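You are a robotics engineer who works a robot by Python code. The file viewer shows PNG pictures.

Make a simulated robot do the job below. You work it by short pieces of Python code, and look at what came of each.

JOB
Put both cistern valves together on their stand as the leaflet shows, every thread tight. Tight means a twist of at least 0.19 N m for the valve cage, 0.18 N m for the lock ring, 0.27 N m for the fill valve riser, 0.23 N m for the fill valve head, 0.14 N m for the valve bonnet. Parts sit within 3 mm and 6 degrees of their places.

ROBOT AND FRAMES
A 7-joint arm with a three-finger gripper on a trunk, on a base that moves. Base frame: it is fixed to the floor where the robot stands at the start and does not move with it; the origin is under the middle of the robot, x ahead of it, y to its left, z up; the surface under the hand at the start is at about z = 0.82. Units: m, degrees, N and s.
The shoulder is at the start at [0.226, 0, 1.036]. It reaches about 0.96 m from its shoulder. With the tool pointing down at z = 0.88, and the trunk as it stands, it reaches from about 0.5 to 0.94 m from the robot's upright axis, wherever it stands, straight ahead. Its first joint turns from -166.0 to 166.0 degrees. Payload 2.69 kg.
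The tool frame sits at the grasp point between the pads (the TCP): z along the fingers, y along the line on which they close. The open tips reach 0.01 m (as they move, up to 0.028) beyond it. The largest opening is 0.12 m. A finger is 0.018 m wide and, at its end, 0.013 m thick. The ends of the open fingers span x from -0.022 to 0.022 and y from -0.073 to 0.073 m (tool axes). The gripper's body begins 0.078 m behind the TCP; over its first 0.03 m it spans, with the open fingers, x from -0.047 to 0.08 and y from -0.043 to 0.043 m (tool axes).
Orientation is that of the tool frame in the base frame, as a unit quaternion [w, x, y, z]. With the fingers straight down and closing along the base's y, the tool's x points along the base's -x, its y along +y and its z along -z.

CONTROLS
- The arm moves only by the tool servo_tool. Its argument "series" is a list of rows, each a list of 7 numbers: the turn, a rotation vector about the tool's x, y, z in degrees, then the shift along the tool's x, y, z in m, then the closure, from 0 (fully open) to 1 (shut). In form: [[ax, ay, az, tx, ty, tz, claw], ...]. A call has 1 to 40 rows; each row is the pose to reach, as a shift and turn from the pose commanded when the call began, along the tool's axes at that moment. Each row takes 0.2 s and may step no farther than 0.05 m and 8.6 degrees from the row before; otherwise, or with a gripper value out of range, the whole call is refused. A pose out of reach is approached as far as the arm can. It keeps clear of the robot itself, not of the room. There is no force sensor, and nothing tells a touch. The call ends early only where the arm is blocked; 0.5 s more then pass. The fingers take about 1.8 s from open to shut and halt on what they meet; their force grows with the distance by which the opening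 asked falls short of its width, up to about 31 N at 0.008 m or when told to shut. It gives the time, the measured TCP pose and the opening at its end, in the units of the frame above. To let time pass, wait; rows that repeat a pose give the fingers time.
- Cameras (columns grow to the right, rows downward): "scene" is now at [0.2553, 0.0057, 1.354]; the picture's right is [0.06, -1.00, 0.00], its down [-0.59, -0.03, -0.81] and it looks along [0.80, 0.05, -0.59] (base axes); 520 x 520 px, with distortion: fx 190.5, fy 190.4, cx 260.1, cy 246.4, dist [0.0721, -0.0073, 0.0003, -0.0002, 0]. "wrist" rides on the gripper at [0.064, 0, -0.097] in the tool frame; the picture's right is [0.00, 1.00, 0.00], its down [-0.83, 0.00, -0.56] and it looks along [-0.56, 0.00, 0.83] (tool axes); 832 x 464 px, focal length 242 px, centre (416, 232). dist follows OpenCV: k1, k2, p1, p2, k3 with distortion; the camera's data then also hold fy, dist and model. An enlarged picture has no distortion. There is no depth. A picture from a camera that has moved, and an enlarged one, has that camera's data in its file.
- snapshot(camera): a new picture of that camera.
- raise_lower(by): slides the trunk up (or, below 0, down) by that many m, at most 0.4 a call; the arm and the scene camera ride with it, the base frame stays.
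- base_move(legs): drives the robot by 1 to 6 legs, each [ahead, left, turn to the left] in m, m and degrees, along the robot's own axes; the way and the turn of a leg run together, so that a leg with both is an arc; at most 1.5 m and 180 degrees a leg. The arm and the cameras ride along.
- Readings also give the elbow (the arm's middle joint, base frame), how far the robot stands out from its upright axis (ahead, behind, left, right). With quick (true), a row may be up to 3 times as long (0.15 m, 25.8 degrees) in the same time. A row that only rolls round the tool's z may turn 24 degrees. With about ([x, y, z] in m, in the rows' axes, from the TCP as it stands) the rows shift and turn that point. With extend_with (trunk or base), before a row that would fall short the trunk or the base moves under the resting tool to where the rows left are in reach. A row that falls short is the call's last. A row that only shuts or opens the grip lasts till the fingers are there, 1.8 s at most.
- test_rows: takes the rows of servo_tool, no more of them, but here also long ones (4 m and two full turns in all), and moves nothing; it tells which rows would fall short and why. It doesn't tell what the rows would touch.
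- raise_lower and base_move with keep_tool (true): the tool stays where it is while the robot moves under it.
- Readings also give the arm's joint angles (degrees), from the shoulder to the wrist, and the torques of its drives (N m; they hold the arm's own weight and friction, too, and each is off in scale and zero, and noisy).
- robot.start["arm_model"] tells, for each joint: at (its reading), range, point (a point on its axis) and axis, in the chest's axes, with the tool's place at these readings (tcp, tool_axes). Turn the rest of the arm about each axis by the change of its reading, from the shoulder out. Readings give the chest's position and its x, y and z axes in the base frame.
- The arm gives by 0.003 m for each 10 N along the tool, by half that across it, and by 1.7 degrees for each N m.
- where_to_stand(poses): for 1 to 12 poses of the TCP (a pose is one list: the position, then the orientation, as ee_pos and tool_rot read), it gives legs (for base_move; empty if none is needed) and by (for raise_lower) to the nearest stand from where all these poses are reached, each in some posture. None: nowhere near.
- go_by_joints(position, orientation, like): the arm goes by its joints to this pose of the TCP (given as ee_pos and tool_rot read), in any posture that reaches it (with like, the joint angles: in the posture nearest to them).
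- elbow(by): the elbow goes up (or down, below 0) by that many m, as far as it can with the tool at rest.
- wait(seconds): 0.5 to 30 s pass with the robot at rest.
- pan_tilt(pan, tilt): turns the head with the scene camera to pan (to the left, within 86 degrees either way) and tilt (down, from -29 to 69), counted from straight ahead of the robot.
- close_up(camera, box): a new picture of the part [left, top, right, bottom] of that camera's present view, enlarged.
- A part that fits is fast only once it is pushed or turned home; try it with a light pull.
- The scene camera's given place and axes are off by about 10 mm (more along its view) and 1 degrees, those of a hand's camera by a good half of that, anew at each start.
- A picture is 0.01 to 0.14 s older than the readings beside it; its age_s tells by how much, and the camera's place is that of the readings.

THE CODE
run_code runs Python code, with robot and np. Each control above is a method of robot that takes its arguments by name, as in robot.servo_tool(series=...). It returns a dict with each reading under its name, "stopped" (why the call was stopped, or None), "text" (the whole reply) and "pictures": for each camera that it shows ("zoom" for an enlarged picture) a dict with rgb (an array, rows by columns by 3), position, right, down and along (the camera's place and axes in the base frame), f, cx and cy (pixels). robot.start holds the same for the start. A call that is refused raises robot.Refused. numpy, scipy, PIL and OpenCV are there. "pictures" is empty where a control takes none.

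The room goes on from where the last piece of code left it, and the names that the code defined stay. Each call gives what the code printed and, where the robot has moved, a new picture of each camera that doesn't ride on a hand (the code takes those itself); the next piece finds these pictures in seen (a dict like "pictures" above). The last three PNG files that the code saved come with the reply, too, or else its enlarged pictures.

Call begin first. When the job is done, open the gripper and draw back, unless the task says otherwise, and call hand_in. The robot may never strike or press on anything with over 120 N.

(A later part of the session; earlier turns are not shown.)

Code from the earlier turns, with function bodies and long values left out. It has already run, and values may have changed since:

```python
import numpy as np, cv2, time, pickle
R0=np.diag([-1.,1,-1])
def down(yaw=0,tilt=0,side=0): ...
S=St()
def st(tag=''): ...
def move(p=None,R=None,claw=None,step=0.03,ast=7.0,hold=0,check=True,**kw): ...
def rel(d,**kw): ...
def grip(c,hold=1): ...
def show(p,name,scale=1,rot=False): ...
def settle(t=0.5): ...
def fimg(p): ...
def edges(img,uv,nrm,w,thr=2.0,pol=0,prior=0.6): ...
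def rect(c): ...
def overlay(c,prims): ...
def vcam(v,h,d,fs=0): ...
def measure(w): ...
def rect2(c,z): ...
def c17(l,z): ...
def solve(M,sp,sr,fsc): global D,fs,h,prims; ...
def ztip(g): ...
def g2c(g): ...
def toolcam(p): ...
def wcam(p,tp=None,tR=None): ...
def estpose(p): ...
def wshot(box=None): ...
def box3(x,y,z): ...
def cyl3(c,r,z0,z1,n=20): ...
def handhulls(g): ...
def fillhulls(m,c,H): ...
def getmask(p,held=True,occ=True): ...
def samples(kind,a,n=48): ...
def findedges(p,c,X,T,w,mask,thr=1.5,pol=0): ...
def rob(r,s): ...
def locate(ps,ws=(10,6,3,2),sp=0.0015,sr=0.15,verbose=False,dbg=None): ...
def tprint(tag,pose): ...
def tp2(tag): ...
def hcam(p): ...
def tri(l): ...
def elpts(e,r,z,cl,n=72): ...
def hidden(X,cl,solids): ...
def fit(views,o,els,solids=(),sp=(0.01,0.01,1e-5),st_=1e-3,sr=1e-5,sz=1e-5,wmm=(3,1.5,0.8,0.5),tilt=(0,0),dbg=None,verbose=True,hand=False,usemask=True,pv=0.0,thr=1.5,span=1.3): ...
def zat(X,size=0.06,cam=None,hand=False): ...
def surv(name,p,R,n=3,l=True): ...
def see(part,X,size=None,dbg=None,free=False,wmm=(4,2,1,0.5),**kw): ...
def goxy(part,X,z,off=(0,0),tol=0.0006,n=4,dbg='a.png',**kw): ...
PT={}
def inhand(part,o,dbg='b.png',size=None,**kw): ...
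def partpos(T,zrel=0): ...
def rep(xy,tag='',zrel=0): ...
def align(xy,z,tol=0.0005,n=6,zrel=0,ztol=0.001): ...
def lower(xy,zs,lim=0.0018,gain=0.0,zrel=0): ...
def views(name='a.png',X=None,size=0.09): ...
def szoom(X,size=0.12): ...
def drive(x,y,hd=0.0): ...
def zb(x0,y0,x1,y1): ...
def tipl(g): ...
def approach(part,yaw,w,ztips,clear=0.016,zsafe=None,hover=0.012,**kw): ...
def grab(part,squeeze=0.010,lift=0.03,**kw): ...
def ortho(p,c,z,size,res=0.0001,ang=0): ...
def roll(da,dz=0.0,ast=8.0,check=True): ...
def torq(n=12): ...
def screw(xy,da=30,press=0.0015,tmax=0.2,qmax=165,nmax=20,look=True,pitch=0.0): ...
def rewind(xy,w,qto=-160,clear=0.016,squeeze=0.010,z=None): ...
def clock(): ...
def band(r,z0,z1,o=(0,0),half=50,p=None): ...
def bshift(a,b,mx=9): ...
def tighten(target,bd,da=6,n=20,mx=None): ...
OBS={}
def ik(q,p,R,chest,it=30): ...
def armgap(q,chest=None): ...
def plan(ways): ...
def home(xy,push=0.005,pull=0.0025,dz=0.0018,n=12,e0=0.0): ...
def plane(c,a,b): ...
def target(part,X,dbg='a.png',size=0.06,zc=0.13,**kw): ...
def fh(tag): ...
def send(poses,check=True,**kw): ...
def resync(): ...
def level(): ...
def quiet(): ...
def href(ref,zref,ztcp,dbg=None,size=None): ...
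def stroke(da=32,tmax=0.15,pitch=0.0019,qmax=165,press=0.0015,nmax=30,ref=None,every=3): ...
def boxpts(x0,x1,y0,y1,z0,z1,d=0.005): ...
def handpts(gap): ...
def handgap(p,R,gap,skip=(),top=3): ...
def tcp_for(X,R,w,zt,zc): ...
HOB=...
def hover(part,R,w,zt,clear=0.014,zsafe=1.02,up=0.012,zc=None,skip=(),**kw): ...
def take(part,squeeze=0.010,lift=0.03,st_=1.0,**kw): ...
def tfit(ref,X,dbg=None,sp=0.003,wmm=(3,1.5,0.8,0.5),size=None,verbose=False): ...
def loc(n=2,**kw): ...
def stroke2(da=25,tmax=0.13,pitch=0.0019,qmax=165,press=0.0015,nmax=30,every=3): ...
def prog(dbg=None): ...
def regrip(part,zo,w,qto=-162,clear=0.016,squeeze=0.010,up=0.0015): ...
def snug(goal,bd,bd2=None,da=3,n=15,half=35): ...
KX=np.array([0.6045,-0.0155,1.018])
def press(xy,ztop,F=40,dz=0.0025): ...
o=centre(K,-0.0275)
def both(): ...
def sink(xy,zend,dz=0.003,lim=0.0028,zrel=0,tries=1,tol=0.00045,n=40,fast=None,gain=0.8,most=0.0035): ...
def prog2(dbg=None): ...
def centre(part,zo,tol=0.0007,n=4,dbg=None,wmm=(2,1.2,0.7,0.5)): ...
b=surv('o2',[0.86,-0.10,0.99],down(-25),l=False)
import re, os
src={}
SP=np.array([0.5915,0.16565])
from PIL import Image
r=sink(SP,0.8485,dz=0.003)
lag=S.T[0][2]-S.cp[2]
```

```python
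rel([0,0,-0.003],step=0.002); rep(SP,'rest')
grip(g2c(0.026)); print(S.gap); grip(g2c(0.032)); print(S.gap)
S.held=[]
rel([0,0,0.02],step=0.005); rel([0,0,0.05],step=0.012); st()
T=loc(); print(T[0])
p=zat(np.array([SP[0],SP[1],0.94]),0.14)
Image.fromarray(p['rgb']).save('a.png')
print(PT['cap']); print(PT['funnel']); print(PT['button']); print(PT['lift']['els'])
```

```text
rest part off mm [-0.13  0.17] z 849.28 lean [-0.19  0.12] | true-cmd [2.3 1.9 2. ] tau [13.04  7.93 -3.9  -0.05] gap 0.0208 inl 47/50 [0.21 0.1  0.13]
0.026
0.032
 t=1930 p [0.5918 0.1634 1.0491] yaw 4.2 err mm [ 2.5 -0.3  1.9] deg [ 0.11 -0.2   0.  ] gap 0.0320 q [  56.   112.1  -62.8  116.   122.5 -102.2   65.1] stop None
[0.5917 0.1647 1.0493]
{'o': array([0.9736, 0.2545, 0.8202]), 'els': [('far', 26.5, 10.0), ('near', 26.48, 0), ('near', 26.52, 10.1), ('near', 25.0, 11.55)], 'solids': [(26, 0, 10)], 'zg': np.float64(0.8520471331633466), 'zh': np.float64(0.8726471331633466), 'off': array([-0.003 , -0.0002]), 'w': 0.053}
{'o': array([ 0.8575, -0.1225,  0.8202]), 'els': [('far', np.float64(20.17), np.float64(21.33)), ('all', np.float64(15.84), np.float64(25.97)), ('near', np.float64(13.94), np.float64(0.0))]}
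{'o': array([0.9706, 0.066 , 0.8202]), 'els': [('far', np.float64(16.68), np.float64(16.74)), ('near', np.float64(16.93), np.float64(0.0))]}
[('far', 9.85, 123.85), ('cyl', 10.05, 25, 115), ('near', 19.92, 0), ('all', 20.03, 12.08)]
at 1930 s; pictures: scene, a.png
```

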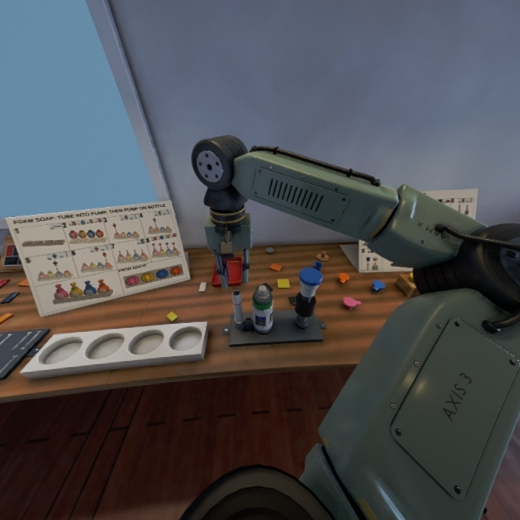

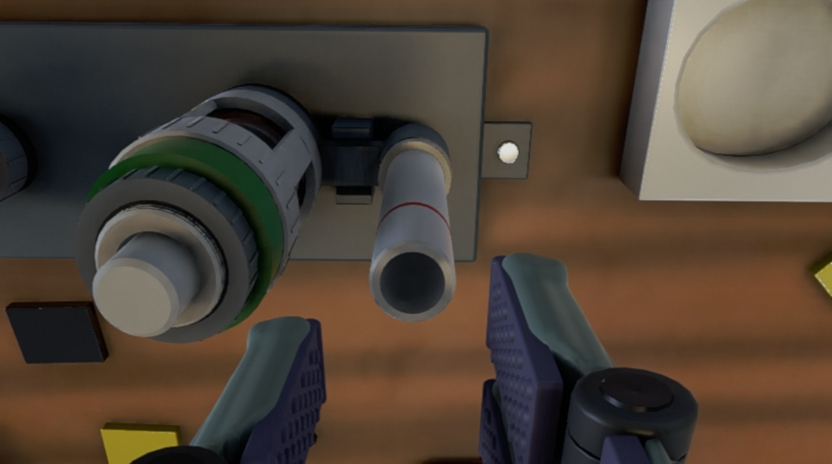

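```python
fs=sorted(os.listdir('.'))
for k in ['HX','HD','FX','FX2','BN','BX','KX','CX','CG','NP','LT3','SK']:
    print(k, str(globals()[k])[:420])
for k in ['head','bonnet','cap','lock','green']: print(k,PT[k])
print([ (g,round(tipl(g),4)) for g in (0,0.02,0.028,0.034,0.045,0.053,0.067)])
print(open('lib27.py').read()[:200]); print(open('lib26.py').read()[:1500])
```

```text
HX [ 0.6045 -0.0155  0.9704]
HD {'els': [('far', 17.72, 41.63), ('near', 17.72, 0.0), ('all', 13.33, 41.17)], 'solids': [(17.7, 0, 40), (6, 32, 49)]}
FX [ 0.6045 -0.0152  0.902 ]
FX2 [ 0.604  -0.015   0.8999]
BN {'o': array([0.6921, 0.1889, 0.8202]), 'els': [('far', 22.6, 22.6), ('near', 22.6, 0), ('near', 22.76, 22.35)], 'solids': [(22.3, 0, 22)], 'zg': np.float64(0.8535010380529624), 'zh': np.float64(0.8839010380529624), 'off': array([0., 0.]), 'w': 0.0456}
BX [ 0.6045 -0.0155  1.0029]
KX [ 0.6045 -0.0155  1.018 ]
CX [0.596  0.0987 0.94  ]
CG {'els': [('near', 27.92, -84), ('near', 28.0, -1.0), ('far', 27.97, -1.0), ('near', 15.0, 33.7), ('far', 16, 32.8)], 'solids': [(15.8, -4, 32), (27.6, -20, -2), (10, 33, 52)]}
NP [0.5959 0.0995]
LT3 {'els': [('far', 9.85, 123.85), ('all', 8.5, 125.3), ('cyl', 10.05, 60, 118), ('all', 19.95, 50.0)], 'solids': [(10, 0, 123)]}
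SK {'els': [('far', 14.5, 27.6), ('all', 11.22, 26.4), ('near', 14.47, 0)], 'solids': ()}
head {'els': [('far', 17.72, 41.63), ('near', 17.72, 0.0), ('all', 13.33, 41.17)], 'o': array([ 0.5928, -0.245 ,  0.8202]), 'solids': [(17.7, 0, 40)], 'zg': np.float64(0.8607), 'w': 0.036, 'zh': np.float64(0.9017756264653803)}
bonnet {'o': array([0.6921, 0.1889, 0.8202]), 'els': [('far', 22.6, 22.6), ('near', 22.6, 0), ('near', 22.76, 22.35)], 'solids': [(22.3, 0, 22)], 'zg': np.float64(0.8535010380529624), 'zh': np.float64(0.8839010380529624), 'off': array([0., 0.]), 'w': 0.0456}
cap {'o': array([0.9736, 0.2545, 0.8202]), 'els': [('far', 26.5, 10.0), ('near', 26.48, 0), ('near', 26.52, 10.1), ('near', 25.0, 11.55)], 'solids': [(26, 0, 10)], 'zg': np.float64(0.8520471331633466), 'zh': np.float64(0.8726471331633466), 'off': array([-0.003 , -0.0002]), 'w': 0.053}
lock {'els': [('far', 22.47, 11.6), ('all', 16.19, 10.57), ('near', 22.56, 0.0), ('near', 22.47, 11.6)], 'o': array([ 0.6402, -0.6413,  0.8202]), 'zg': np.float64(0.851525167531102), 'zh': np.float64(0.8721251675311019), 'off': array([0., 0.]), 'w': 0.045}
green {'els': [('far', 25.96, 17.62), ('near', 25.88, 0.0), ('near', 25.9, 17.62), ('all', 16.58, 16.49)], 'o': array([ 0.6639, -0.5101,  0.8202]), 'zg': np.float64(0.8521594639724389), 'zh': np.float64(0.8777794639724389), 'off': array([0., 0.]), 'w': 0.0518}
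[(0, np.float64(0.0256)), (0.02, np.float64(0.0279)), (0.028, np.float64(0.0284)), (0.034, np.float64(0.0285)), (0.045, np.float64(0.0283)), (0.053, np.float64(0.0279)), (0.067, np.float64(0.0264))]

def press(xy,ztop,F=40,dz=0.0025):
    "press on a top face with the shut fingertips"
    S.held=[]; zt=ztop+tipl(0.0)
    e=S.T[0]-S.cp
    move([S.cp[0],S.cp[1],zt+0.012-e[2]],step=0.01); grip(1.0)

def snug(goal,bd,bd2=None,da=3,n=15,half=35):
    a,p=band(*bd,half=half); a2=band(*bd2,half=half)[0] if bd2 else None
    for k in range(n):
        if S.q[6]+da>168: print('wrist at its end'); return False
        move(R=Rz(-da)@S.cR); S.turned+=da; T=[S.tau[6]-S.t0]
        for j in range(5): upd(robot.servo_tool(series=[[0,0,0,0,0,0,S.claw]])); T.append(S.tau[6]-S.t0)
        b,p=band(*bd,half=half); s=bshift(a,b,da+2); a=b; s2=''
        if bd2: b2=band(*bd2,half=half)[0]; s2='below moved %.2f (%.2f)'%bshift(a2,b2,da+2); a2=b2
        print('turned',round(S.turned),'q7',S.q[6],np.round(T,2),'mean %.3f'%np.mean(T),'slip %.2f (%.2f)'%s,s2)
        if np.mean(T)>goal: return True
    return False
at 1930 s; pictures: none, as the robot has not moved
```

```python
OBS['oft']=(np.array([0.5915,0.1657]),0.012,0.981); HOB['oft']=(np.array([0.5915,0.1657]),0.0112,0.981)
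R=down(4,0)
w=plan([(np.array([0.592,0.164,1.085]),R),(np.array([0.602,-0.0155,1.085]),R),(np.array([0.602,-0.0155,1.047]),R)])
if w[0]>0.02:
    move([0.590,0.164,1.085],R); move([0.602,-0.0155,1.085],R,claw=g2c(0.068)); settle(); st()
    T=loc(); print(T[0],S.info)
    p=zat(KX+[0,0,0.005],0.08); p['ep'],p['eR']=S.T
    f=fit([p],KX,PT['cap']['els'],PT['cap']['solids'],sp=(0.003,0.003,0.001),wmm=(2,1.2,0.8,0.5),dbg='a.png')
```

```text
at [0.592 0.164 1.085] q [  55.  115.  -60.  111.  125. -106.   64.] err 0.000 gap (0.17, 'upper', 'fill')
  at [ 0.602 -0.016  1.085] q [  74.  106.  -56.  108.  118. -115.   41.] err 0.000 gap (0.17, 'wrist', 'fill')
  at [ 0.602 -0.016  1.047] q [  75.  103.  -59.  112.  115. -112.   42.] err 0.000 gap (0.132, 'wrist', 'fill')
  worst (0.132, 'wrist', 'fill')
 t=1933 p [ 0.6026 -0.014   1.0847] yaw 3.9 err mm [ 0.6  1.5 -0.3] deg [-0.11 -0.12 -0.1 ] gap 0.0677 q [  77.6  111.4  -60.   107.7  121.1 -109.4   37.8] stop None
[ 0.6038 -0.0141  1.0837] {'n': 114, 'inl': 112, 'med': 0.17006254263772744, 'sd': array([0.23, 0.15, 0.15]), 'dx': array([ 1.82,  0.79, -1.34]), 'dr': array([ 0.02,  0.04, -0.07])}
fit o [ 605.92  -15.85 1018.02] sd [0.03 0.02 0.09] tilt [0. 0.] [0. 0.] inl 107/108 med 0.038
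    [('far', 26.5, 10.0, 44, 44), ('near', 26.48, 0.0, 24, 24), ('near', 26.52, 10.1, 20, 21), ('near', 25.0, 11.55, 19, 19)]
at 1933 s; pictures: scene, a.png
```

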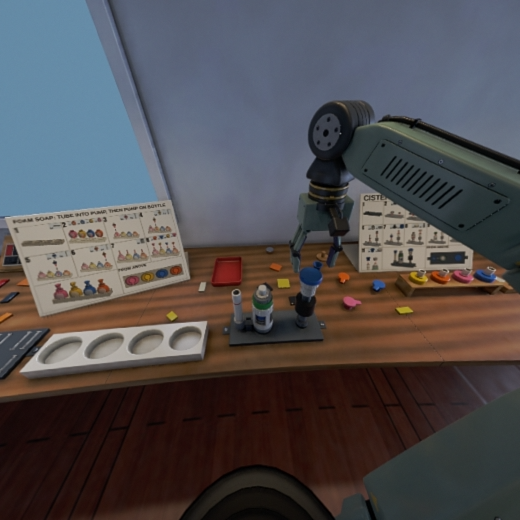

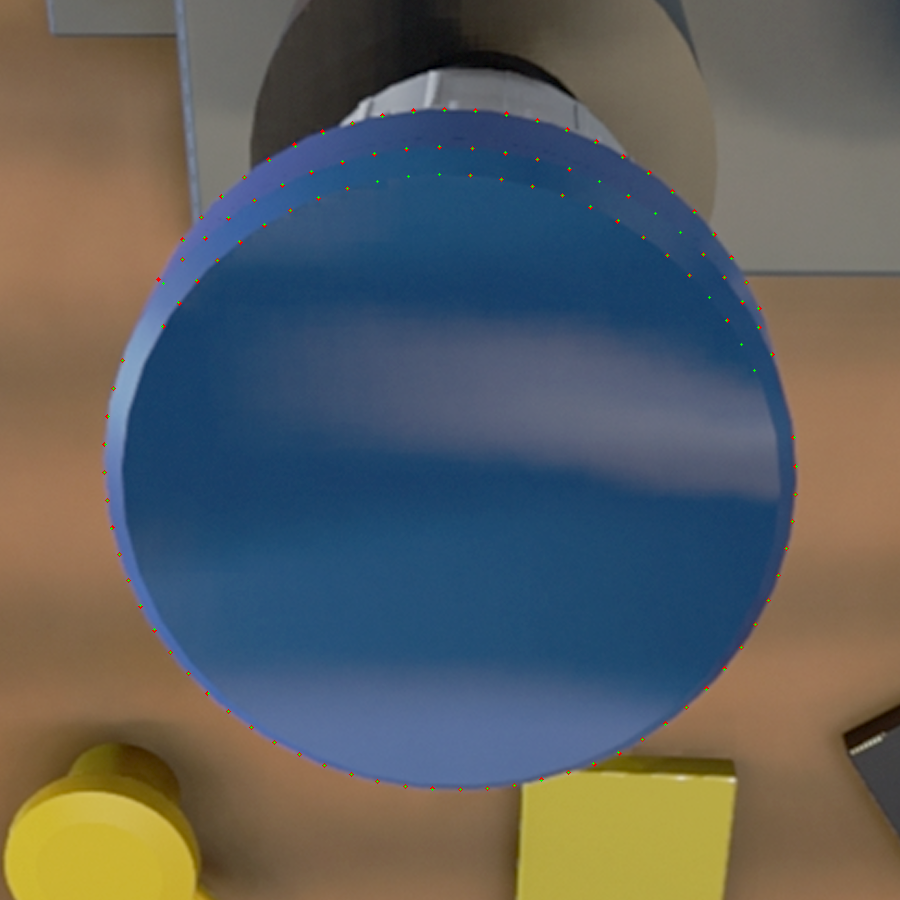

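```python
CAPX=f['o'].copy()
d=np.r_[CAPX[:2],1.063]-S.T[0]; rel(d,step=0.008)
o=centre(PT['cap'],-0.045,n=2)
rel([0,0,-0.023],step=0.006)
o=centre(PT['cap'],-0.022)
t_free=torq(10)[0]; print('free',t_free)
grip(g2c(0.043)); print('gap',S.gap)
f=inhand(PT['cap'],o,st_=0.5,sp=(0.002,0.002,0.001))
CP=None
T=loc(); b,ax=partpos(T); print(b,T[0]-S.cp); CP=b[:2].copy()
print(torq(8)[0])
for dz in (0.0010,0.0007):
    rel([0,0,dz],step=0.002); rep(CP,'pull'); print(torq(8)[0])
```

```text
centre [ -0.72   1.18 -47.67] 35 56
fit o [ -1.6    1.79 -46.23] sd [0.12 0.06 0.21] tilt [-0.18 -0.03] [0.23 0.19] inl 48/61 med 0.042
    [('far', 26.5, 10.0, 20, 28), ('near', 26.48, 0.0, 9, 12), ('near', 26.52, 10.1, 8, 10), ('near', 25.0, 11.55, 11, 11)]
Traceback (most recent call last):
  File "code201", line 3, in <module>
    o=centre(PT['cap'],-0.045,n=2)
  File "code177", line 6, in centre
    inhand(part,o,dbg='a.png',st_=0.3,sp=(0.003,0.003,0.002),wmm=wmm); raise Stop('doubtful fit')
                                                                       ^^^^^^^^^^^^^^^^^^^^^^^^^^
Stop: doubtful fit
at 1934 s; pictures: scene, a.png
```

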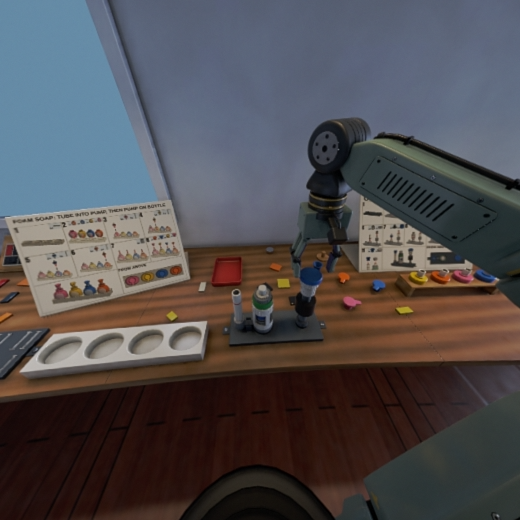

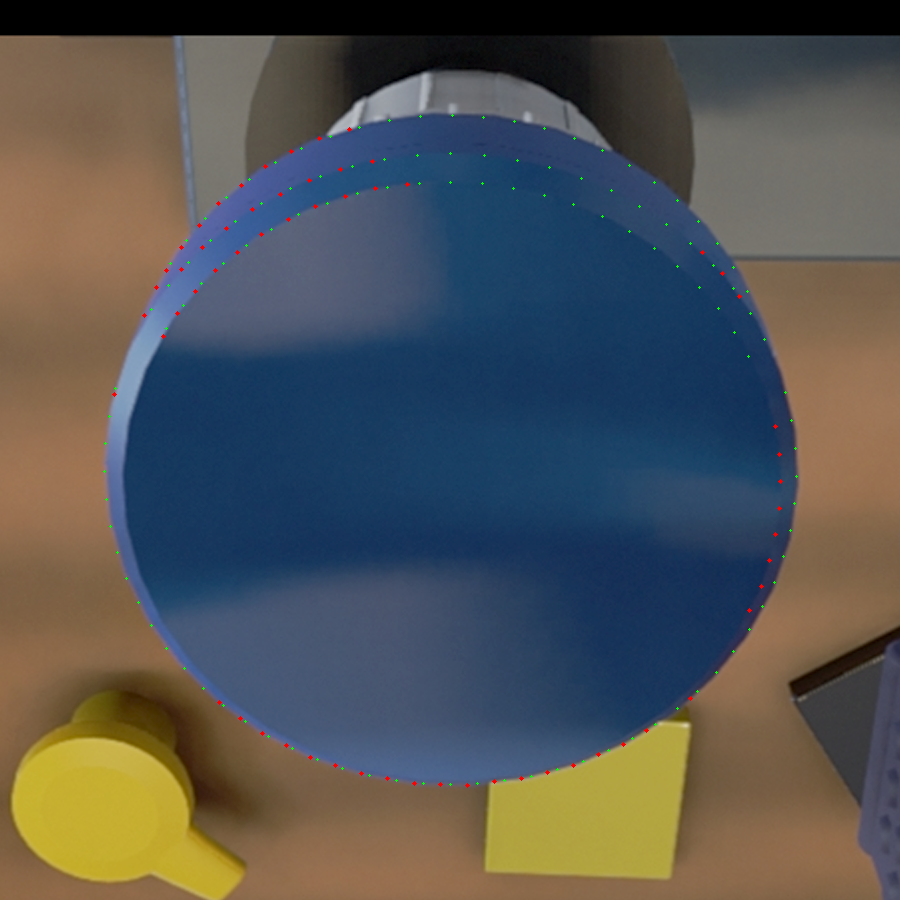

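```python
T=loc(); print(T[0],S.info['inl'],S.info['n'],'cap in hand',R0@T[1].T@(CAPX-T[0]))
for z in (1.052,1.040,1.040):
    d=np.r_[CAPX[:2],z]-T[0]; rel(d,step=0.006); T=loc(); print(T[0],S.info['inl'],S.info['n'],np.round(R0@T[1].T@(CAPX-T[0])*1e3,2))
o=R0@T[1].T@(CAPX-T[0])
f=inhand(PT['cap'],o,st_=0.3,sp=(0.002,0.002,0.001),wmm=(1.5,0.8,0.5),thr=1.0)
```

```text
[ 0.6069 -0.0179  1.0643] 98 102 cap in hand [-0.0009  0.0021 -0.0462]
[ 0.6048 -0.0151  1.0514] 92 96 [  1.1   -0.77 -33.42]
[ 0.607  -0.0161  1.0403] 77 80 [ -1.05   0.33 -22.32]
[ 0.606  -0.0161  1.0405] 73 76 [ -0.11   0.27 -22.52]
fit o [ -0.86   0.31 -21.97] sd [0.06 0.03 0.09] tilt [-0.09  0.15] [0.13 0.12] inl 112/116 med 0.045
    [('far', 26.5, 10.0, 43, 44), ('near', 26.48, 0.0, 23, 24), ('near', 26.52, 10.1, 22, 24), ('near', 25.0, 11.55, 24, 24)]
at 1936 s; pictures: scene, b.png
```

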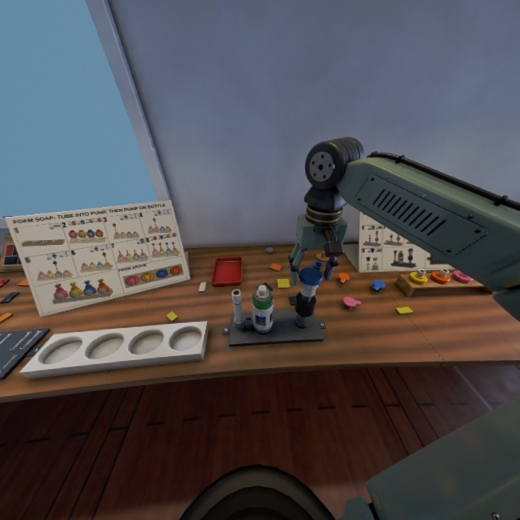

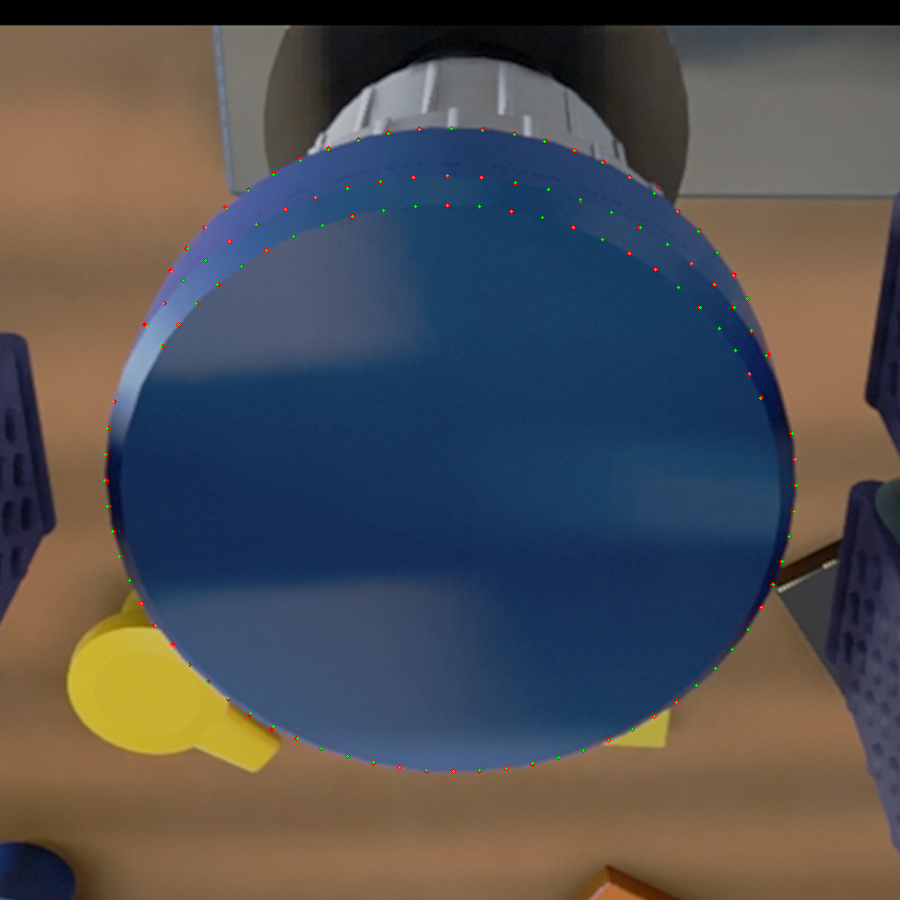

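```python
t_free=torq(10)[0]; print('free',t_free, T[0]-S.cp)
grip(g2c(0.043)); print('gap',S.gap)
f=inhand(PT['cap'],f['o'],st_=0.3,sp=(0.002,0.002,0.001),wmm=(1.5,0.8,0.5),thr=1.0,dbg=None)
T=loc(); b,ax=partpos(T); print(b,T[0]-S.cp); CP=b[:2].copy()
print(torq(8)[0])
for dz in (0.0008,0.0006,0.0006):
    rel([0,0,dz],step=0.002); rep(CP,'pull'); print(torq(8)[0])
quiet()
```

```text
free [-0.331 14.237  8.031 -4.302 -0.092 -0.057 -0.006] [ 0.0029 -0.0003  0.0003]
gap 0.0519
fit o [ -0.9    0.12 -21.89] sd [0.07 0.04 0.11] tilt [-0.19  0.29] [0.15 0.13] inl 88/90 med 0.040
    [('far', 26.5, 10.0, 25, 25), ('near', 26.48, 0.0, 22, 24), ('near', 26.52, 10.1, 21, 21), ('near', 25.0, 11.55, 20, 20)]
[ 0.6046 -0.0159  1.0188] [ 0.0024 -0.0002  0.0004]
[-0.3838 14.1075  8.125  -4.35   -0.1225 -0.065  -0.0063]
pull part off mm [ 0.11 -0.04] z 1018.78 lean [0.28 0.23] | true-cmd [ 2.5 -0.2 -0.4] tau [14.54  8.64 -5.08 -0.09] gap 0.0519 inl 77/80 [0.27 0.13 0.13]
[-0.465  14.8612  9.2087 -4.8213 -0.1987  0.0513 -0.0037]
pull part off mm [ 0.13 -0.04] z 1018.79 lean [0.29 0.23] | true-cmd [ 2.5 -0.2 -1. ] tau [15.69 10.23 -5.4   0.02] gap 0.0519 inl 77/80 [0.28 0.13 0.13]
[-0.3588 14.3513  8.595  -4.3863 -0.1588 -0.01    0.0187]
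pull part off mm [-0.42  0.04] z 1020.13 lean [0.19 0.16] | true-cmd [ 1.9 -0.2 -0.3] tau [14.32  7.89 -4.21 -0.08] gap 0.0519 inl 78/80 [0.27 0.13 0.13]
[-0.0187 14.28    8.0663 -4.1312  0.01   -0.4388 -0.0325]
at 1952 s; pictures: scene, x.png
```

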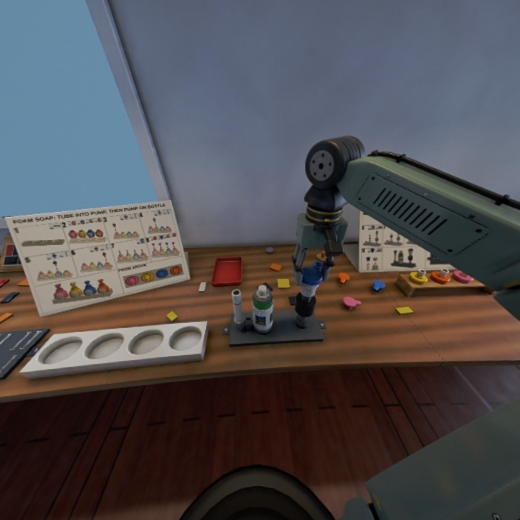

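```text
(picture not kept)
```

```python
for i in range(3):
    rel([0,0,0.004],step=0.003); rep(CP,'up')
print(align(CP,1.031,tol=0.0005))
r=sink(CP,1.0180,dz=0.002,lim=0.002); print(r); quiet()
```

```text
up part off mm [-0.32  0.18] z 1024.01 lean [0.28 0.23] | true-cmd [ 2.1  0.  -0.4] tau [14.23  8.02 -4.15 -0.02] gap 0.0519 inl 78/80 [0.25 0.13 0.13]
up part off mm [-0.3   0.91] z 1028.33 lean [0.27 0.22] | true-cmd [ 2.1  0.7 -0.1] tau [14.95  8.25 -4.59  0.04] gap 0.0519 inl 76/79 [0.3  0.14 0.14]
up part off mm [-0.17  0.12] z 1032.85 lean [0.28 0.21] | true-cmd [ 2.2 -0.1  0.4] tau [14.82  7.79 -4.85 -0.11] gap 0.0519 inl 76/82 [0.31 0.14 0.14]
align part off mm [-0.18  0.11] z 1032.85 lean [0.28 0.21] | true-cmd [ 2.2 -0.1  0.5] tau [14.82  7.79 -4.85 -0.11] gap 0.0519 inl 76/82 [0.31 0.14 0.14]
align part off mm [-0.65  0.19] z 1031.56 lean [0.29 0.24] | true-cmd [1.6 0.1 1. ] tau [13.78  7.74 -4.31  0.05] gap 0.0519 inl 78/79 [0.29 0.14 0.14]
align part off mm [0.05 0.18] z 1030.27 lean [0.28 0.23] | true-cmd [1.6 0.3 0.3] tau [13.27  8.24 -4.56  0.  ] gap 0.0519 inl 77/78 [0.24 0.14 0.13]
True
to 1028.3 part off mm [ 0.29 -0.82] z 1028.23 lean [0.3 0.2] | true-cmd [ 1.9 -0.7  0.2] tau [14.33  7.83 -4.43 -0.01] gap 0.0519 inl 79/80 [0.25 0.14 0.13]
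to 1026.3 part off mm [1.03 0.11] z 1025.65 lean [0.32 0.2 ] | true-cmd [ 2.6 -0.4 -0.3] tau [13.89  8.31 -3.88  0.06] gap 0.0519 inl 79/81 [0.25 0.13 0.13]
to 1024.3 part off mm [-0.39  0.11] z 1023.51 lean [0.19 0.18] | true-cmd [ 1.9 -0.4 -0.5] tau [14.19  8.17 -3.58  0.09] gap 0.0519 inl 79/81 [0.25 0.13 0.13]
to 1022.3 part off mm [-0.3   0.29] z 1022.62 lean [0.26 0.23] | true-cmd [ 2.1 -0.2  0.6] tau [13.81  7.82 -3.36  0.03] gap 0.0519 inl 77/79 [0.27 0.13 0.13]
to 1020.3 part off mm [-0.19  0.18] z 1020.09 lean [0.29 0.22] | true-cmd [ 2.2 -0.3  0.1] tau [13.96  7.82 -4.41  0.  ] gap 0.0519 inl 77/79 [0.27 0.13 0.13]
to 1018.3 part off mm [0.23 0.17] z 1018.70 lean [0.28 0.23] | true-cmd [ 2.6 -0.4  0.7] tau [13.33  6.91 -3.41  0.05] gap 0.0519 inl 78/80 [0.24 0.13 0.13]
to 1018.0 part off mm [0.28 0.13] z 1018.69 lean [0.22 0.22] | true-cmd [ 2.6 -0.4  1. ] tau [13.78  6.97 -3.82 -0.06] gap 0.0519 inl 78/80 [0.26 0.13 0.13]
True
at 1959 s; pictures: scene, x.png
```

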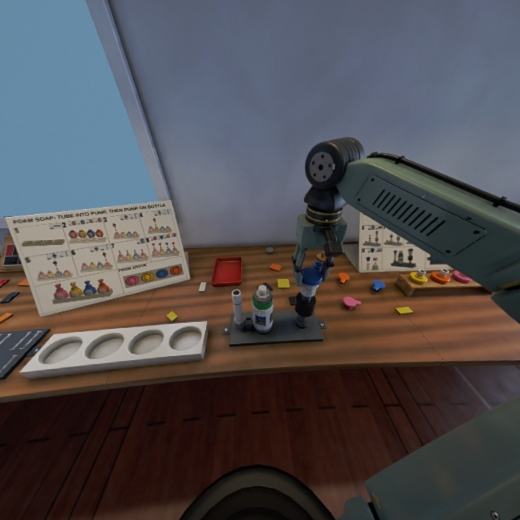

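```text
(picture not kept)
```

```python
def lightpull(xy,t0,k=0.29,F=2.6,dz=0.0004,n=8,j=2):
    "from rest: raise in small steps till the pull is F newtons or the part follows"
    z0=rep(xy,'rest')[2]
    for i in range(n):
        t=torq(8)[0]; Fz=(t[j]-t0[j])/k; b=rep(xy,'pull %.1f N'%Fz)
        if b[2]-z0>0.0007: print('LOOSE'); return False
        if Fz>F: print('FAST'); return True
        rel([0,0,dz],step=0.002)
    return None
for i in range(3):
    rel([0,0,-0.0017],step=0.002); rep(CP,'push')
print(torq(6)[0])
lag=S.T[0][2]-S.cp[2]
rel([0,0,lag-0.0008],step=0.002)
print(lightpull(CP,t_free)); quiet()
```

```text
push part off mm [0.49 0.06] z 1018.57 lean [0.21 0.22] | true-cmd [ 2.8 -0.5  2.6] tau [13.02  5.52 -2.5   0.04] gap 0.0519 inl 78/81 [0.31 0.13 0.13]
push part off mm [0.27 0.01] z 1018.50 lean [0.2  0.23] | true-cmd [ 2.6 -0.5  4.2] tau [12.16  4.88 -2.44  0.13] gap 0.0519 inl 78/80 [0.26 0.13 0.13]
push part off mm [0.78 0.04] z 1018.35 lean [0.13 0.2 ] | true-cmd [ 3.1 -0.5  5.7] tau [11.31  2.68 -1.71  0.08] gap 0.0519 inl 78/80 [0.29 0.13 0.13]
[-0.5233 11.665   3.4467 -1.7167  0.0767 -0.0433 -0.02  ]
rest part off mm [0.26 0.46] z 1018.89 lean [0.09 0.19] | true-cmd [ 2.6 -0.1  1.3] tau [13.61  6.95 -3.54 -0.04] gap 0.0519 inl 79/81 [0.27 0.13 0.13]
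pull -4.6 N part off mm [0.19 0.45] z 1018.92 lean [0.09 0.2 ] | true-cmd [ 2.5 -0.1  1.4] tau [13.78  6.5  -3.43 -0.05] gap 0.0519 inl 79/81 [0.25 0.13 0.13]
pull -5.6 N part off mm [0.27 0.42] z 1018.86 lean [0.06 0.26] | true-cmd [ 2.6 -0.1  0.9] tau [13.46  6.26 -2.49 -0.03] gap 0.0519 inl 79/81 [0.28 0.13 0.13]
pull -3.4 N part off mm [0.   0.39] z 1018.83 lean [0.02 0.26] | true-cmd [ 2.3 -0.1  0.5] tau [13.67  7.17 -3.31 -0.12] gap 0.0519 inl 79/81 [0.24 0.13 0.13]
pull -3.3 N part off mm [0.26 0.41] z 1018.84 lean [0.07 0.27] | true-cmd [ 2.6 -0.1  0.1] tau [13.98  6.96 -3.29 -0.06] gap 0.0519 inl 79/81 [0.25 0.13 0.13]
pull 0.3 N part off mm [1.17 0.31] z 1018.64 lean [0.16 0.3 ] | true-cmd [ 3.5 -0.2 -0.5] tau [14.21  8.26 -3.27 -0.12] gap 0.0519 inl 80/80 [0.25 0.13 0.13]
pull 0.2 N part off mm [1.14 0.31] z 1018.63 lean [0.16 0.3 ] | true-cmd [ 3.5 -0.2 -0.9] tau [13.78  8.46 -3.5  -0.03] gap 0.0519 inl 80/80 [0.25 0.13 0.13]
pull 0.4 N part off mm [0.13 0.5 ] z 1018.89 lean [0.23 0.38] | true-cmd [ 2.5  0.  -1.1] tau [13.61  8.4  -3.36 -0.03] gap 0.0519 inl 78/80 [0.25 0.13 0.13]
pull 3.7 N part off mm [-0.09  0.56] z 1019.01 lean [0.22 0.31] | true-cmd [ 2.3  0.1 -1.3] tau [14.78  8.53 -4.42 -0.09] gap 0.0519 inl 78/80 [0.23 0.13 0.13]
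FAST
True
at 1985 s; pictures: scene, x.png
```

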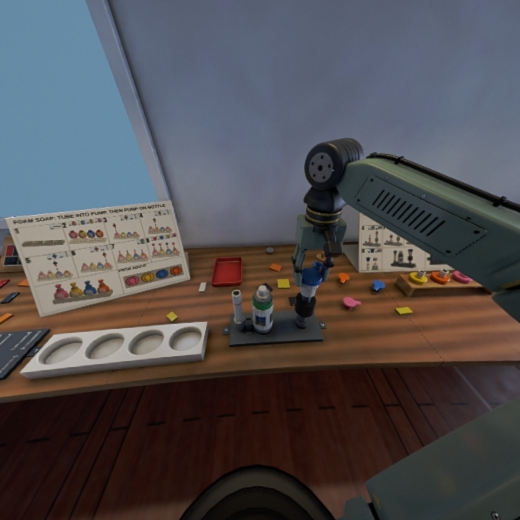

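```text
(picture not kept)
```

```python
m,s=torq(20); print(m-t_free,s); rep(CP,'pull'); quiet()
```

```text
[-0.254   0.418   1.159  -0.381   0.002   0.1685 -0.006 ] [0.2471 0.2408 0.3292 0.2846 0.0418 0.043  0.0502]
pull part off mm [-0.13  0.56] z 1019.03 lean [0.23 0.25] | true-cmd [ 2.2  0.  -1.3] tau [14.61  9.31 -4.74 -0.08] gap 0.0519 inl 77/79 [0.26 0.13 0.13]
at 1991 s; pictures: scene, x.png
```

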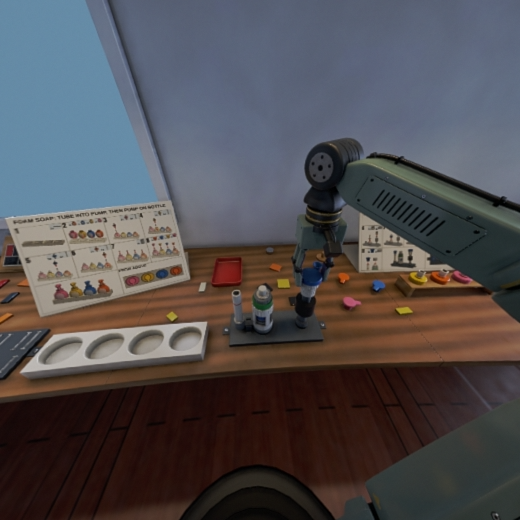

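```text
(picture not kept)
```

```python
rel([0,0,-0.003],step=0.002); rep(CP,'rest'); print(torq(6)[0]-t_free)
grip(g2c(0.058)); grip(g2c(0.070)); print(S.gap); S.held=[]
rel([0,0,0.02],step=0.005); move([S.cp[0],S.cp[1],1.09],step=0.012); settle(); st()
T=loc(); p=zat(CAPX+[0,0,0.005],0.08); p['ep'],p['eR']=S.T
f=fit([p],CAPX,PT['cap']['els'],PT['cap']['solids'],sp=(0.003,0.003,0.001),st_=2,wmm=(2,1.2,0.8,0.5),dbg='a.png')
print(S.r['robot x, y, heading'],S.r['stands out'])
```

```text
rest part off mm [0.69 0.28] z 1018.70 lean [0.11 0.18] | true-cmd [ 3.  -0.3  1.4] tau [12.44  6.23 -2.61  0.04] gap 0.0519 inl 77/81 [0.3  0.13 0.13]
[ 0.0993 -0.6453 -1.5727  1.4253  0.5303 -0.393  -0.0273]
0.0692
 t=1997 p [ 0.6042 -0.0162  1.0907] yaw 3.9 err mm [ 1.1 -0.8  0.7] deg [ 0.02 -0.46 -0.1 ] gap 0.0692 q [  77.5  111.8  -59.6  106.8  121.2 -109.8   37.2] stop None
fit o [ 605.81  -15.59 1018.08] sd [0.06 0.03 0.11] tilt [-0.22  0.33] [0.19 0.14] inl 107/108 med 0.028
    [('far', 26.5, 10.0, 44, 44), ('near', 26.48, 0.0, 24, 24), ('near', 26.52, 10.1, 19, 20), ('near', 25.0, 11.55, 20, 20)]
[0.0032, 0.0999, 0.2] [0.649, 0.306, 0.306, 0.387]
at 1997 s; pictures: scene, a.png
```

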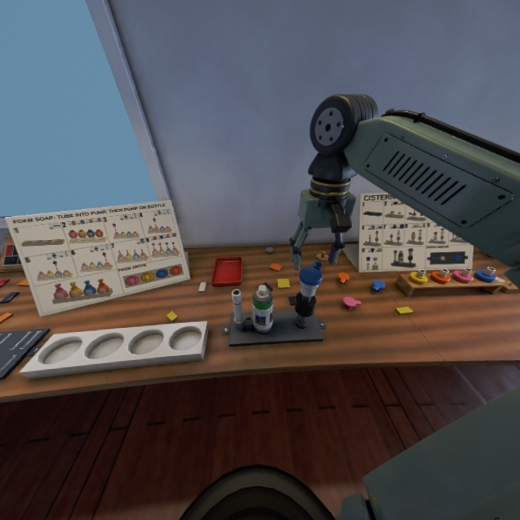

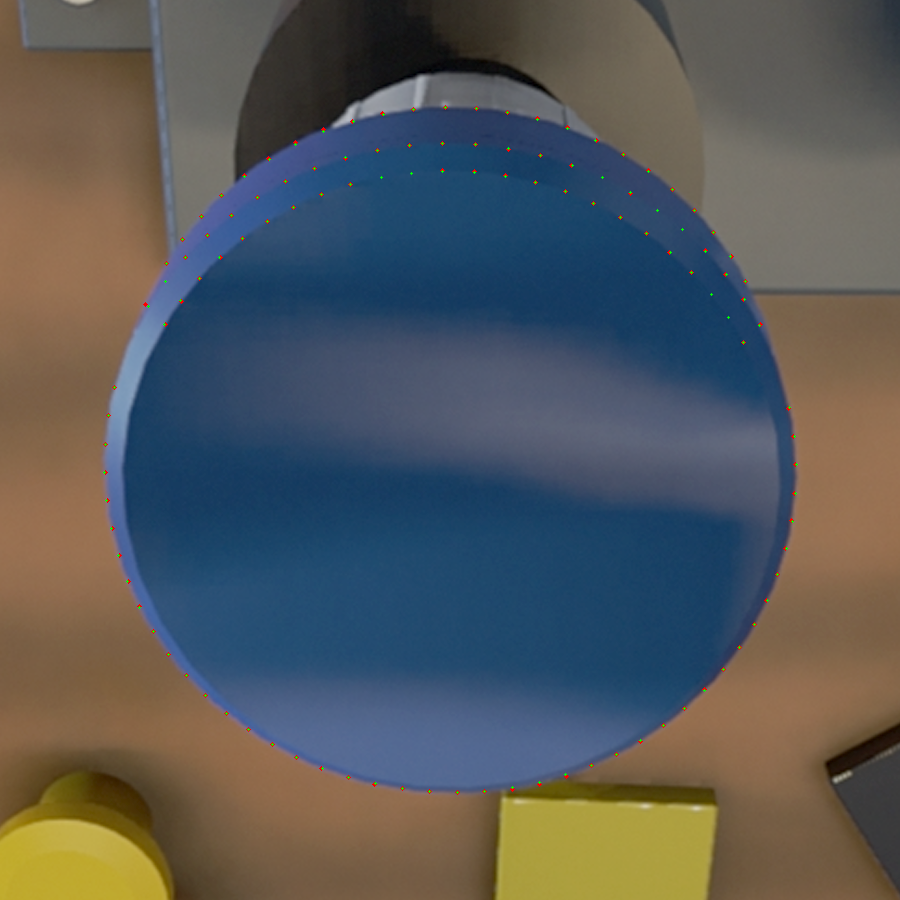

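```python
move([0.62,-0.03,1.095],down(4,0),claw=g2c(0.055)); 
drive(0.125,-0.15,0); st()
R=down(4,0)
w=plan([(np.array([0.80,-0.14,1.02]),R),(np.array([0.845,-0.1225,0.93]),R)])
print(w)
```

```text
base [0.1215, -0.1574, -0.4] stop None tcp [ 0.7373 -0.2913  1.0967] yaw 3.3 [0.664, 0.306, 0.306, 0.384]
 t=2002 p [ 0.7373 -0.2913  1.0967] yaw 3.3 err mm [ 0.6  1.3 -0.1] deg [0. 0. 0.] gap 0.0548 q [  76.3  111.7  -60.7  102.7  119.4 -111.    34.2] stop None
  at [ 0.8  -0.14  1.02] q [ 54. 113. -74. 103. 116. -99.  50.] err 0.000 gap (0.19, 'upper', 'fill')
  at [ 0.845 -0.122  0.93 ] q [ 48. 106. -84. 101. 107. -92.  49.] err 0.000 gap (0.142, 'wrist', 'cleaf5')
  worst (0.142, 'wrist', 'cleaf5')
(0.142, 'wrist', 'cleaf5')
at 2001 s; pictures: scene
```

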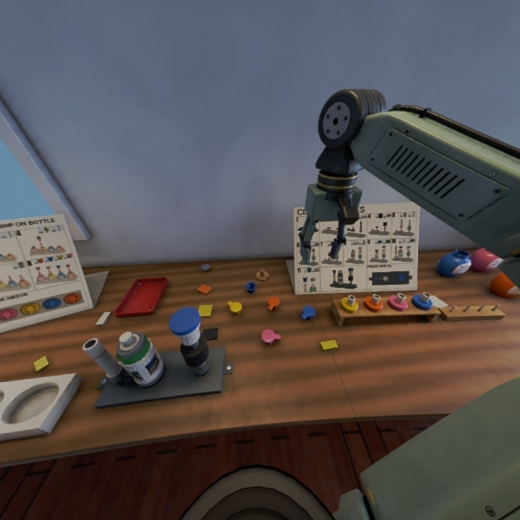

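```python
move([0.80,-0.14,1.02],R); settle(); st()
z=robot.close_up(camera='scene',box=[290,255,425,300])
Image.fromarray(z['pictures']['zoom']['rgb']).resize((1350,450),Image.BICUBIC).save('c.png')
move([0.835,-0.1225,0.93],R); settle(); st()
FXX=np.array([0.8575,-0.1225,0.8202])
pA=zat(FXX+[0,0,0.013],0.06); 
Image.fromarray(pA['rgb']).save('a.png')
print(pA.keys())
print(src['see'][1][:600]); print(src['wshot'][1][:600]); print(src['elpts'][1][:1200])
```

```text
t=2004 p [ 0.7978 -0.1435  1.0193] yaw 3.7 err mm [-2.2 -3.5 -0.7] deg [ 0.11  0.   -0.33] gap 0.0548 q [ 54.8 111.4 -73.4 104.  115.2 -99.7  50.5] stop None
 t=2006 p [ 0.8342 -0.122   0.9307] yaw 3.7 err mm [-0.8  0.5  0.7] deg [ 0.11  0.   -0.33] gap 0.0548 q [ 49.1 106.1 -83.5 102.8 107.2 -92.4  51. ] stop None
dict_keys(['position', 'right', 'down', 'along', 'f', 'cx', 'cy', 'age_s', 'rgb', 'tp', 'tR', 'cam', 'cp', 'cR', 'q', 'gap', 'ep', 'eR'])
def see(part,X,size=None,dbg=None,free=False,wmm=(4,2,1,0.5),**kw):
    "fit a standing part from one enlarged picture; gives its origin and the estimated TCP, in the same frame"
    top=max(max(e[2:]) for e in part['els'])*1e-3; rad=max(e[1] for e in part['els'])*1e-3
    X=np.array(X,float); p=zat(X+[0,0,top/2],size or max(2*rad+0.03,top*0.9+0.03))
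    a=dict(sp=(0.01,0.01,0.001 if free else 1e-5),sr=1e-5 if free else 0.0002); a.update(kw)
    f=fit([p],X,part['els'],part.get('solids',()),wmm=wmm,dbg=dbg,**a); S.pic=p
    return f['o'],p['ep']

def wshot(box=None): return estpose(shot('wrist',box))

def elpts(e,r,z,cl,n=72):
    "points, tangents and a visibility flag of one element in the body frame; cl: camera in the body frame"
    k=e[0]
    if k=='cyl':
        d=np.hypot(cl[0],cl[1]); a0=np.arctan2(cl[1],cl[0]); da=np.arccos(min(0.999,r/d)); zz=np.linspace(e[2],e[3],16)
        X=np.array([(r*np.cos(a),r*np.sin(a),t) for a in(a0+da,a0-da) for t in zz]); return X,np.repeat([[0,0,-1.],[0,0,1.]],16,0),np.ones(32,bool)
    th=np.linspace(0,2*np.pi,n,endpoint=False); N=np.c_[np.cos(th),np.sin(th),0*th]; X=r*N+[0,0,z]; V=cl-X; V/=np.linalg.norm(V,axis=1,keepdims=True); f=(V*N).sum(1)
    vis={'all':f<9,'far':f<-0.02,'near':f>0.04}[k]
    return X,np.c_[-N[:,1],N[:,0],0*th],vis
at 2006 s; pictures: scene, c.png, a.png
```

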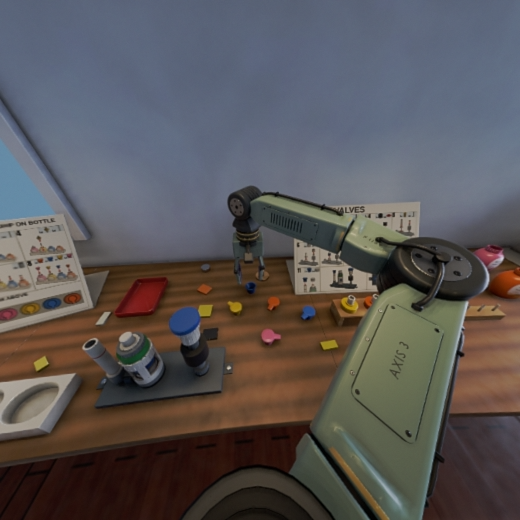

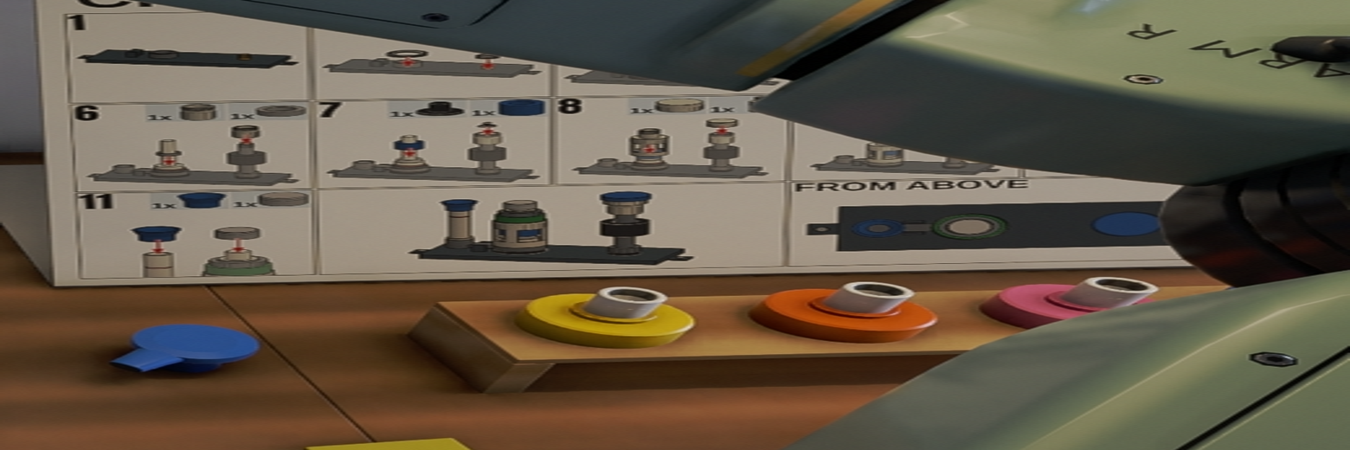

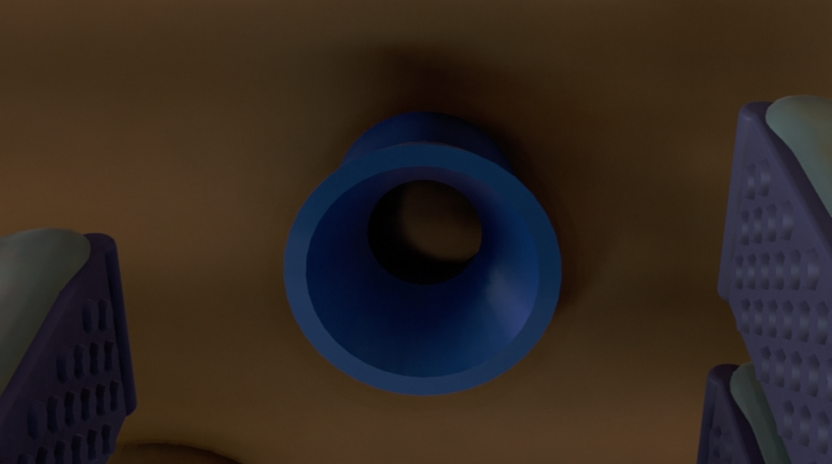

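```python
move([0.77,-0.1225,0.93],R); settle()
pB=zat(FXX+[0,0,0.013],0.06)
move([0.80,-0.07,0.93],R); settle()
pC=zat(FXX+[0,0,0.013],0.06)
els=[('all',18.8,26.0),('all',15.84,26.0),('near',13.94,0.0)]
f=fit([pA,pB,pC],FXX,els,sp=(0.01,0.01,1e-5),sr=0.001,sz=np.array([0.002,0.002,1e-5]),pv=0.0015,wmm=(3,2,1,0.5),dbg='a.png',thr=0.8)
s=szoom(FXX+[0,0,0.013],0.08); im=cv2.resize(s['rgb'],(800,800),interpolation=cv2.INTER_CUBIC); show(255*(im/255.)**0.6,'b.png')
```

```text
fit o [ 857.94 -122.24  820.2 ] sd [1.   0.87 0.  ] tilt [0. 0.] [0. 0.] inl 403/408 med 0.018
    [('all', 18.93, 25.85, 166, 168), ('all', 15.88, 25.9, 164, 164), ('near', 13.9, 0.0, 73, 76)]
at 2009 s; pictures: scene, a.png, b.png
```

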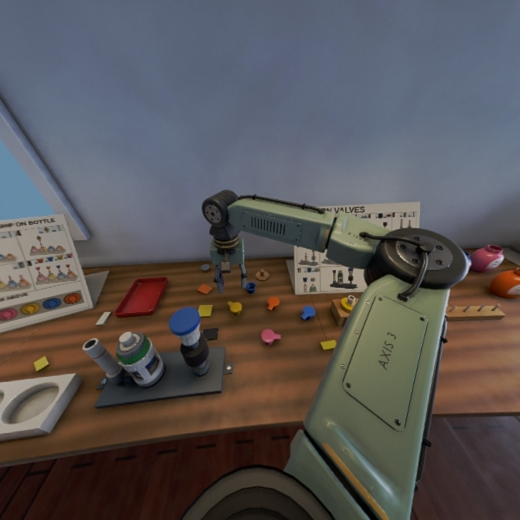

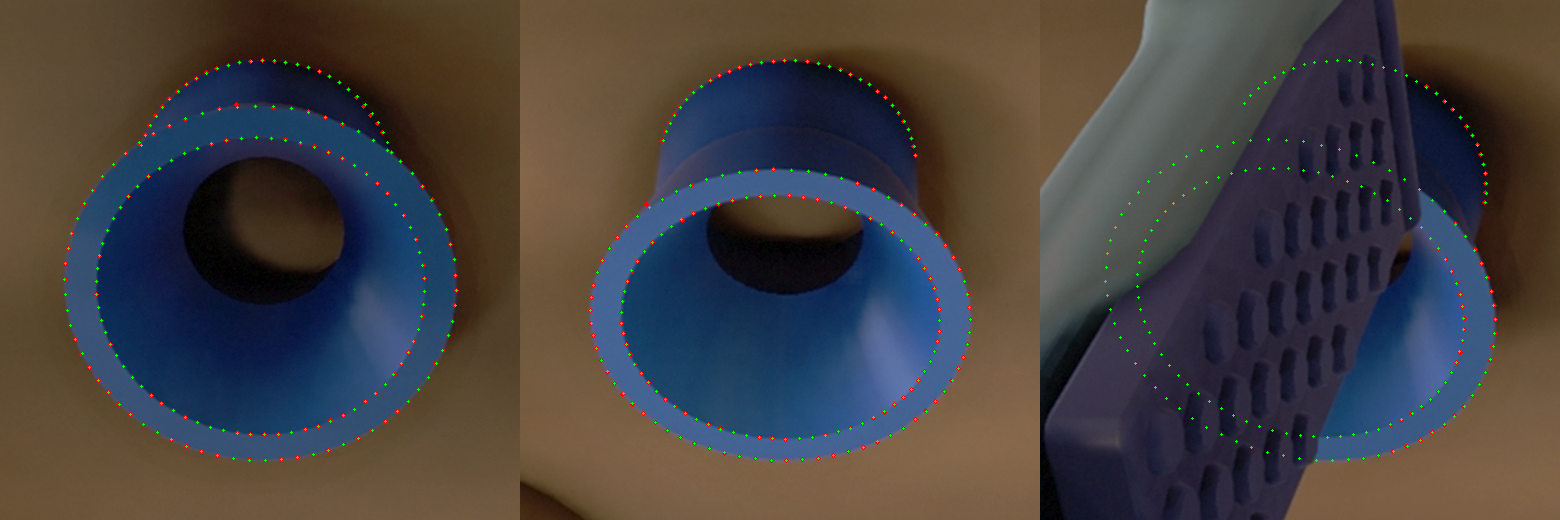

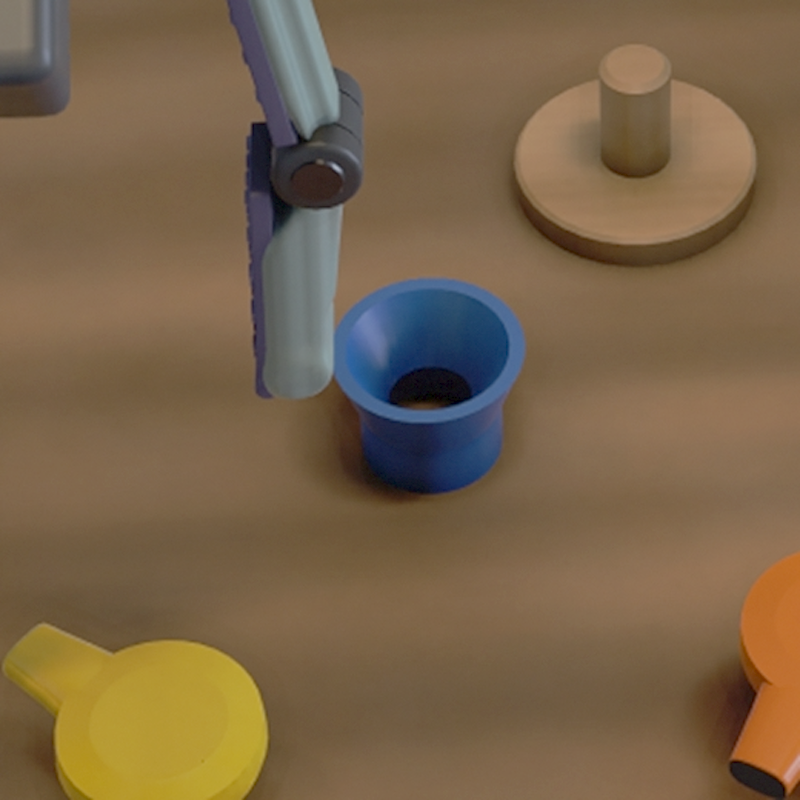

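```python
FN=PT['funnel']; FN['els']=[('all',18.93,25.87),('all',15.88,25.9),('near',13.9,0.0)]; FN['solids']=[(18.9,25.0,25.5)]; FN['o']=f['o'].copy()
hover(FN,down(4,0),0.038,0.008,clear=0.016,zsafe=0.93,skip=('funnel',),thr=0.8); st()
```

```text
hand gap [(0.0352, 'tip1', 'oftfoot'), (0.0449, 'knuckle1', 'oftfoot'), (0.0582, 'link1', 'oftfoot')]
  at [ 0.858 -0.122  0.93 ] q [ 46. 106. -85.  98. 106. -93.  48.] err 0.000 gap (0.135, 'wrist', 'cleaf5')
  at [ 0.858 -0.122  0.857] q [ 47. 101. -91. 101. 100. -87.  50.] err 0.000 gap (0.118, 'wrist', 'cleaf3')
  worst (0.118, 'wrist', 'cleaf3')
fit o [ 858.35 -122.82  820.2 ] sd [0.02 0.01 0.  ] tilt [0. 0.] [0. 0.] inl 162/164 med 0.019
    [('all', 18.83, 25.87, 72, 72), ('all', 15.82, 25.9, 68, 68), ('near', 13.8, 0.0, 22, 24)]
  offset mm [0.41 0.66 0.2 ]
q [ 46.8 103.1 -88.1  99.9 103.4 -89.5  49.3]
 t=2011 p [ 0.8575 -0.1228  0.8863] yaw 3.8 err mm [-0.4 -0.6 -0.3] deg [-0.   -0.   -0.22] gap 0.0548 q [ 46.8 103.1 -88.1  99.9 103.4 -89.5  49.3] stop None
at 2011 s; pictures: scene, a.png
```

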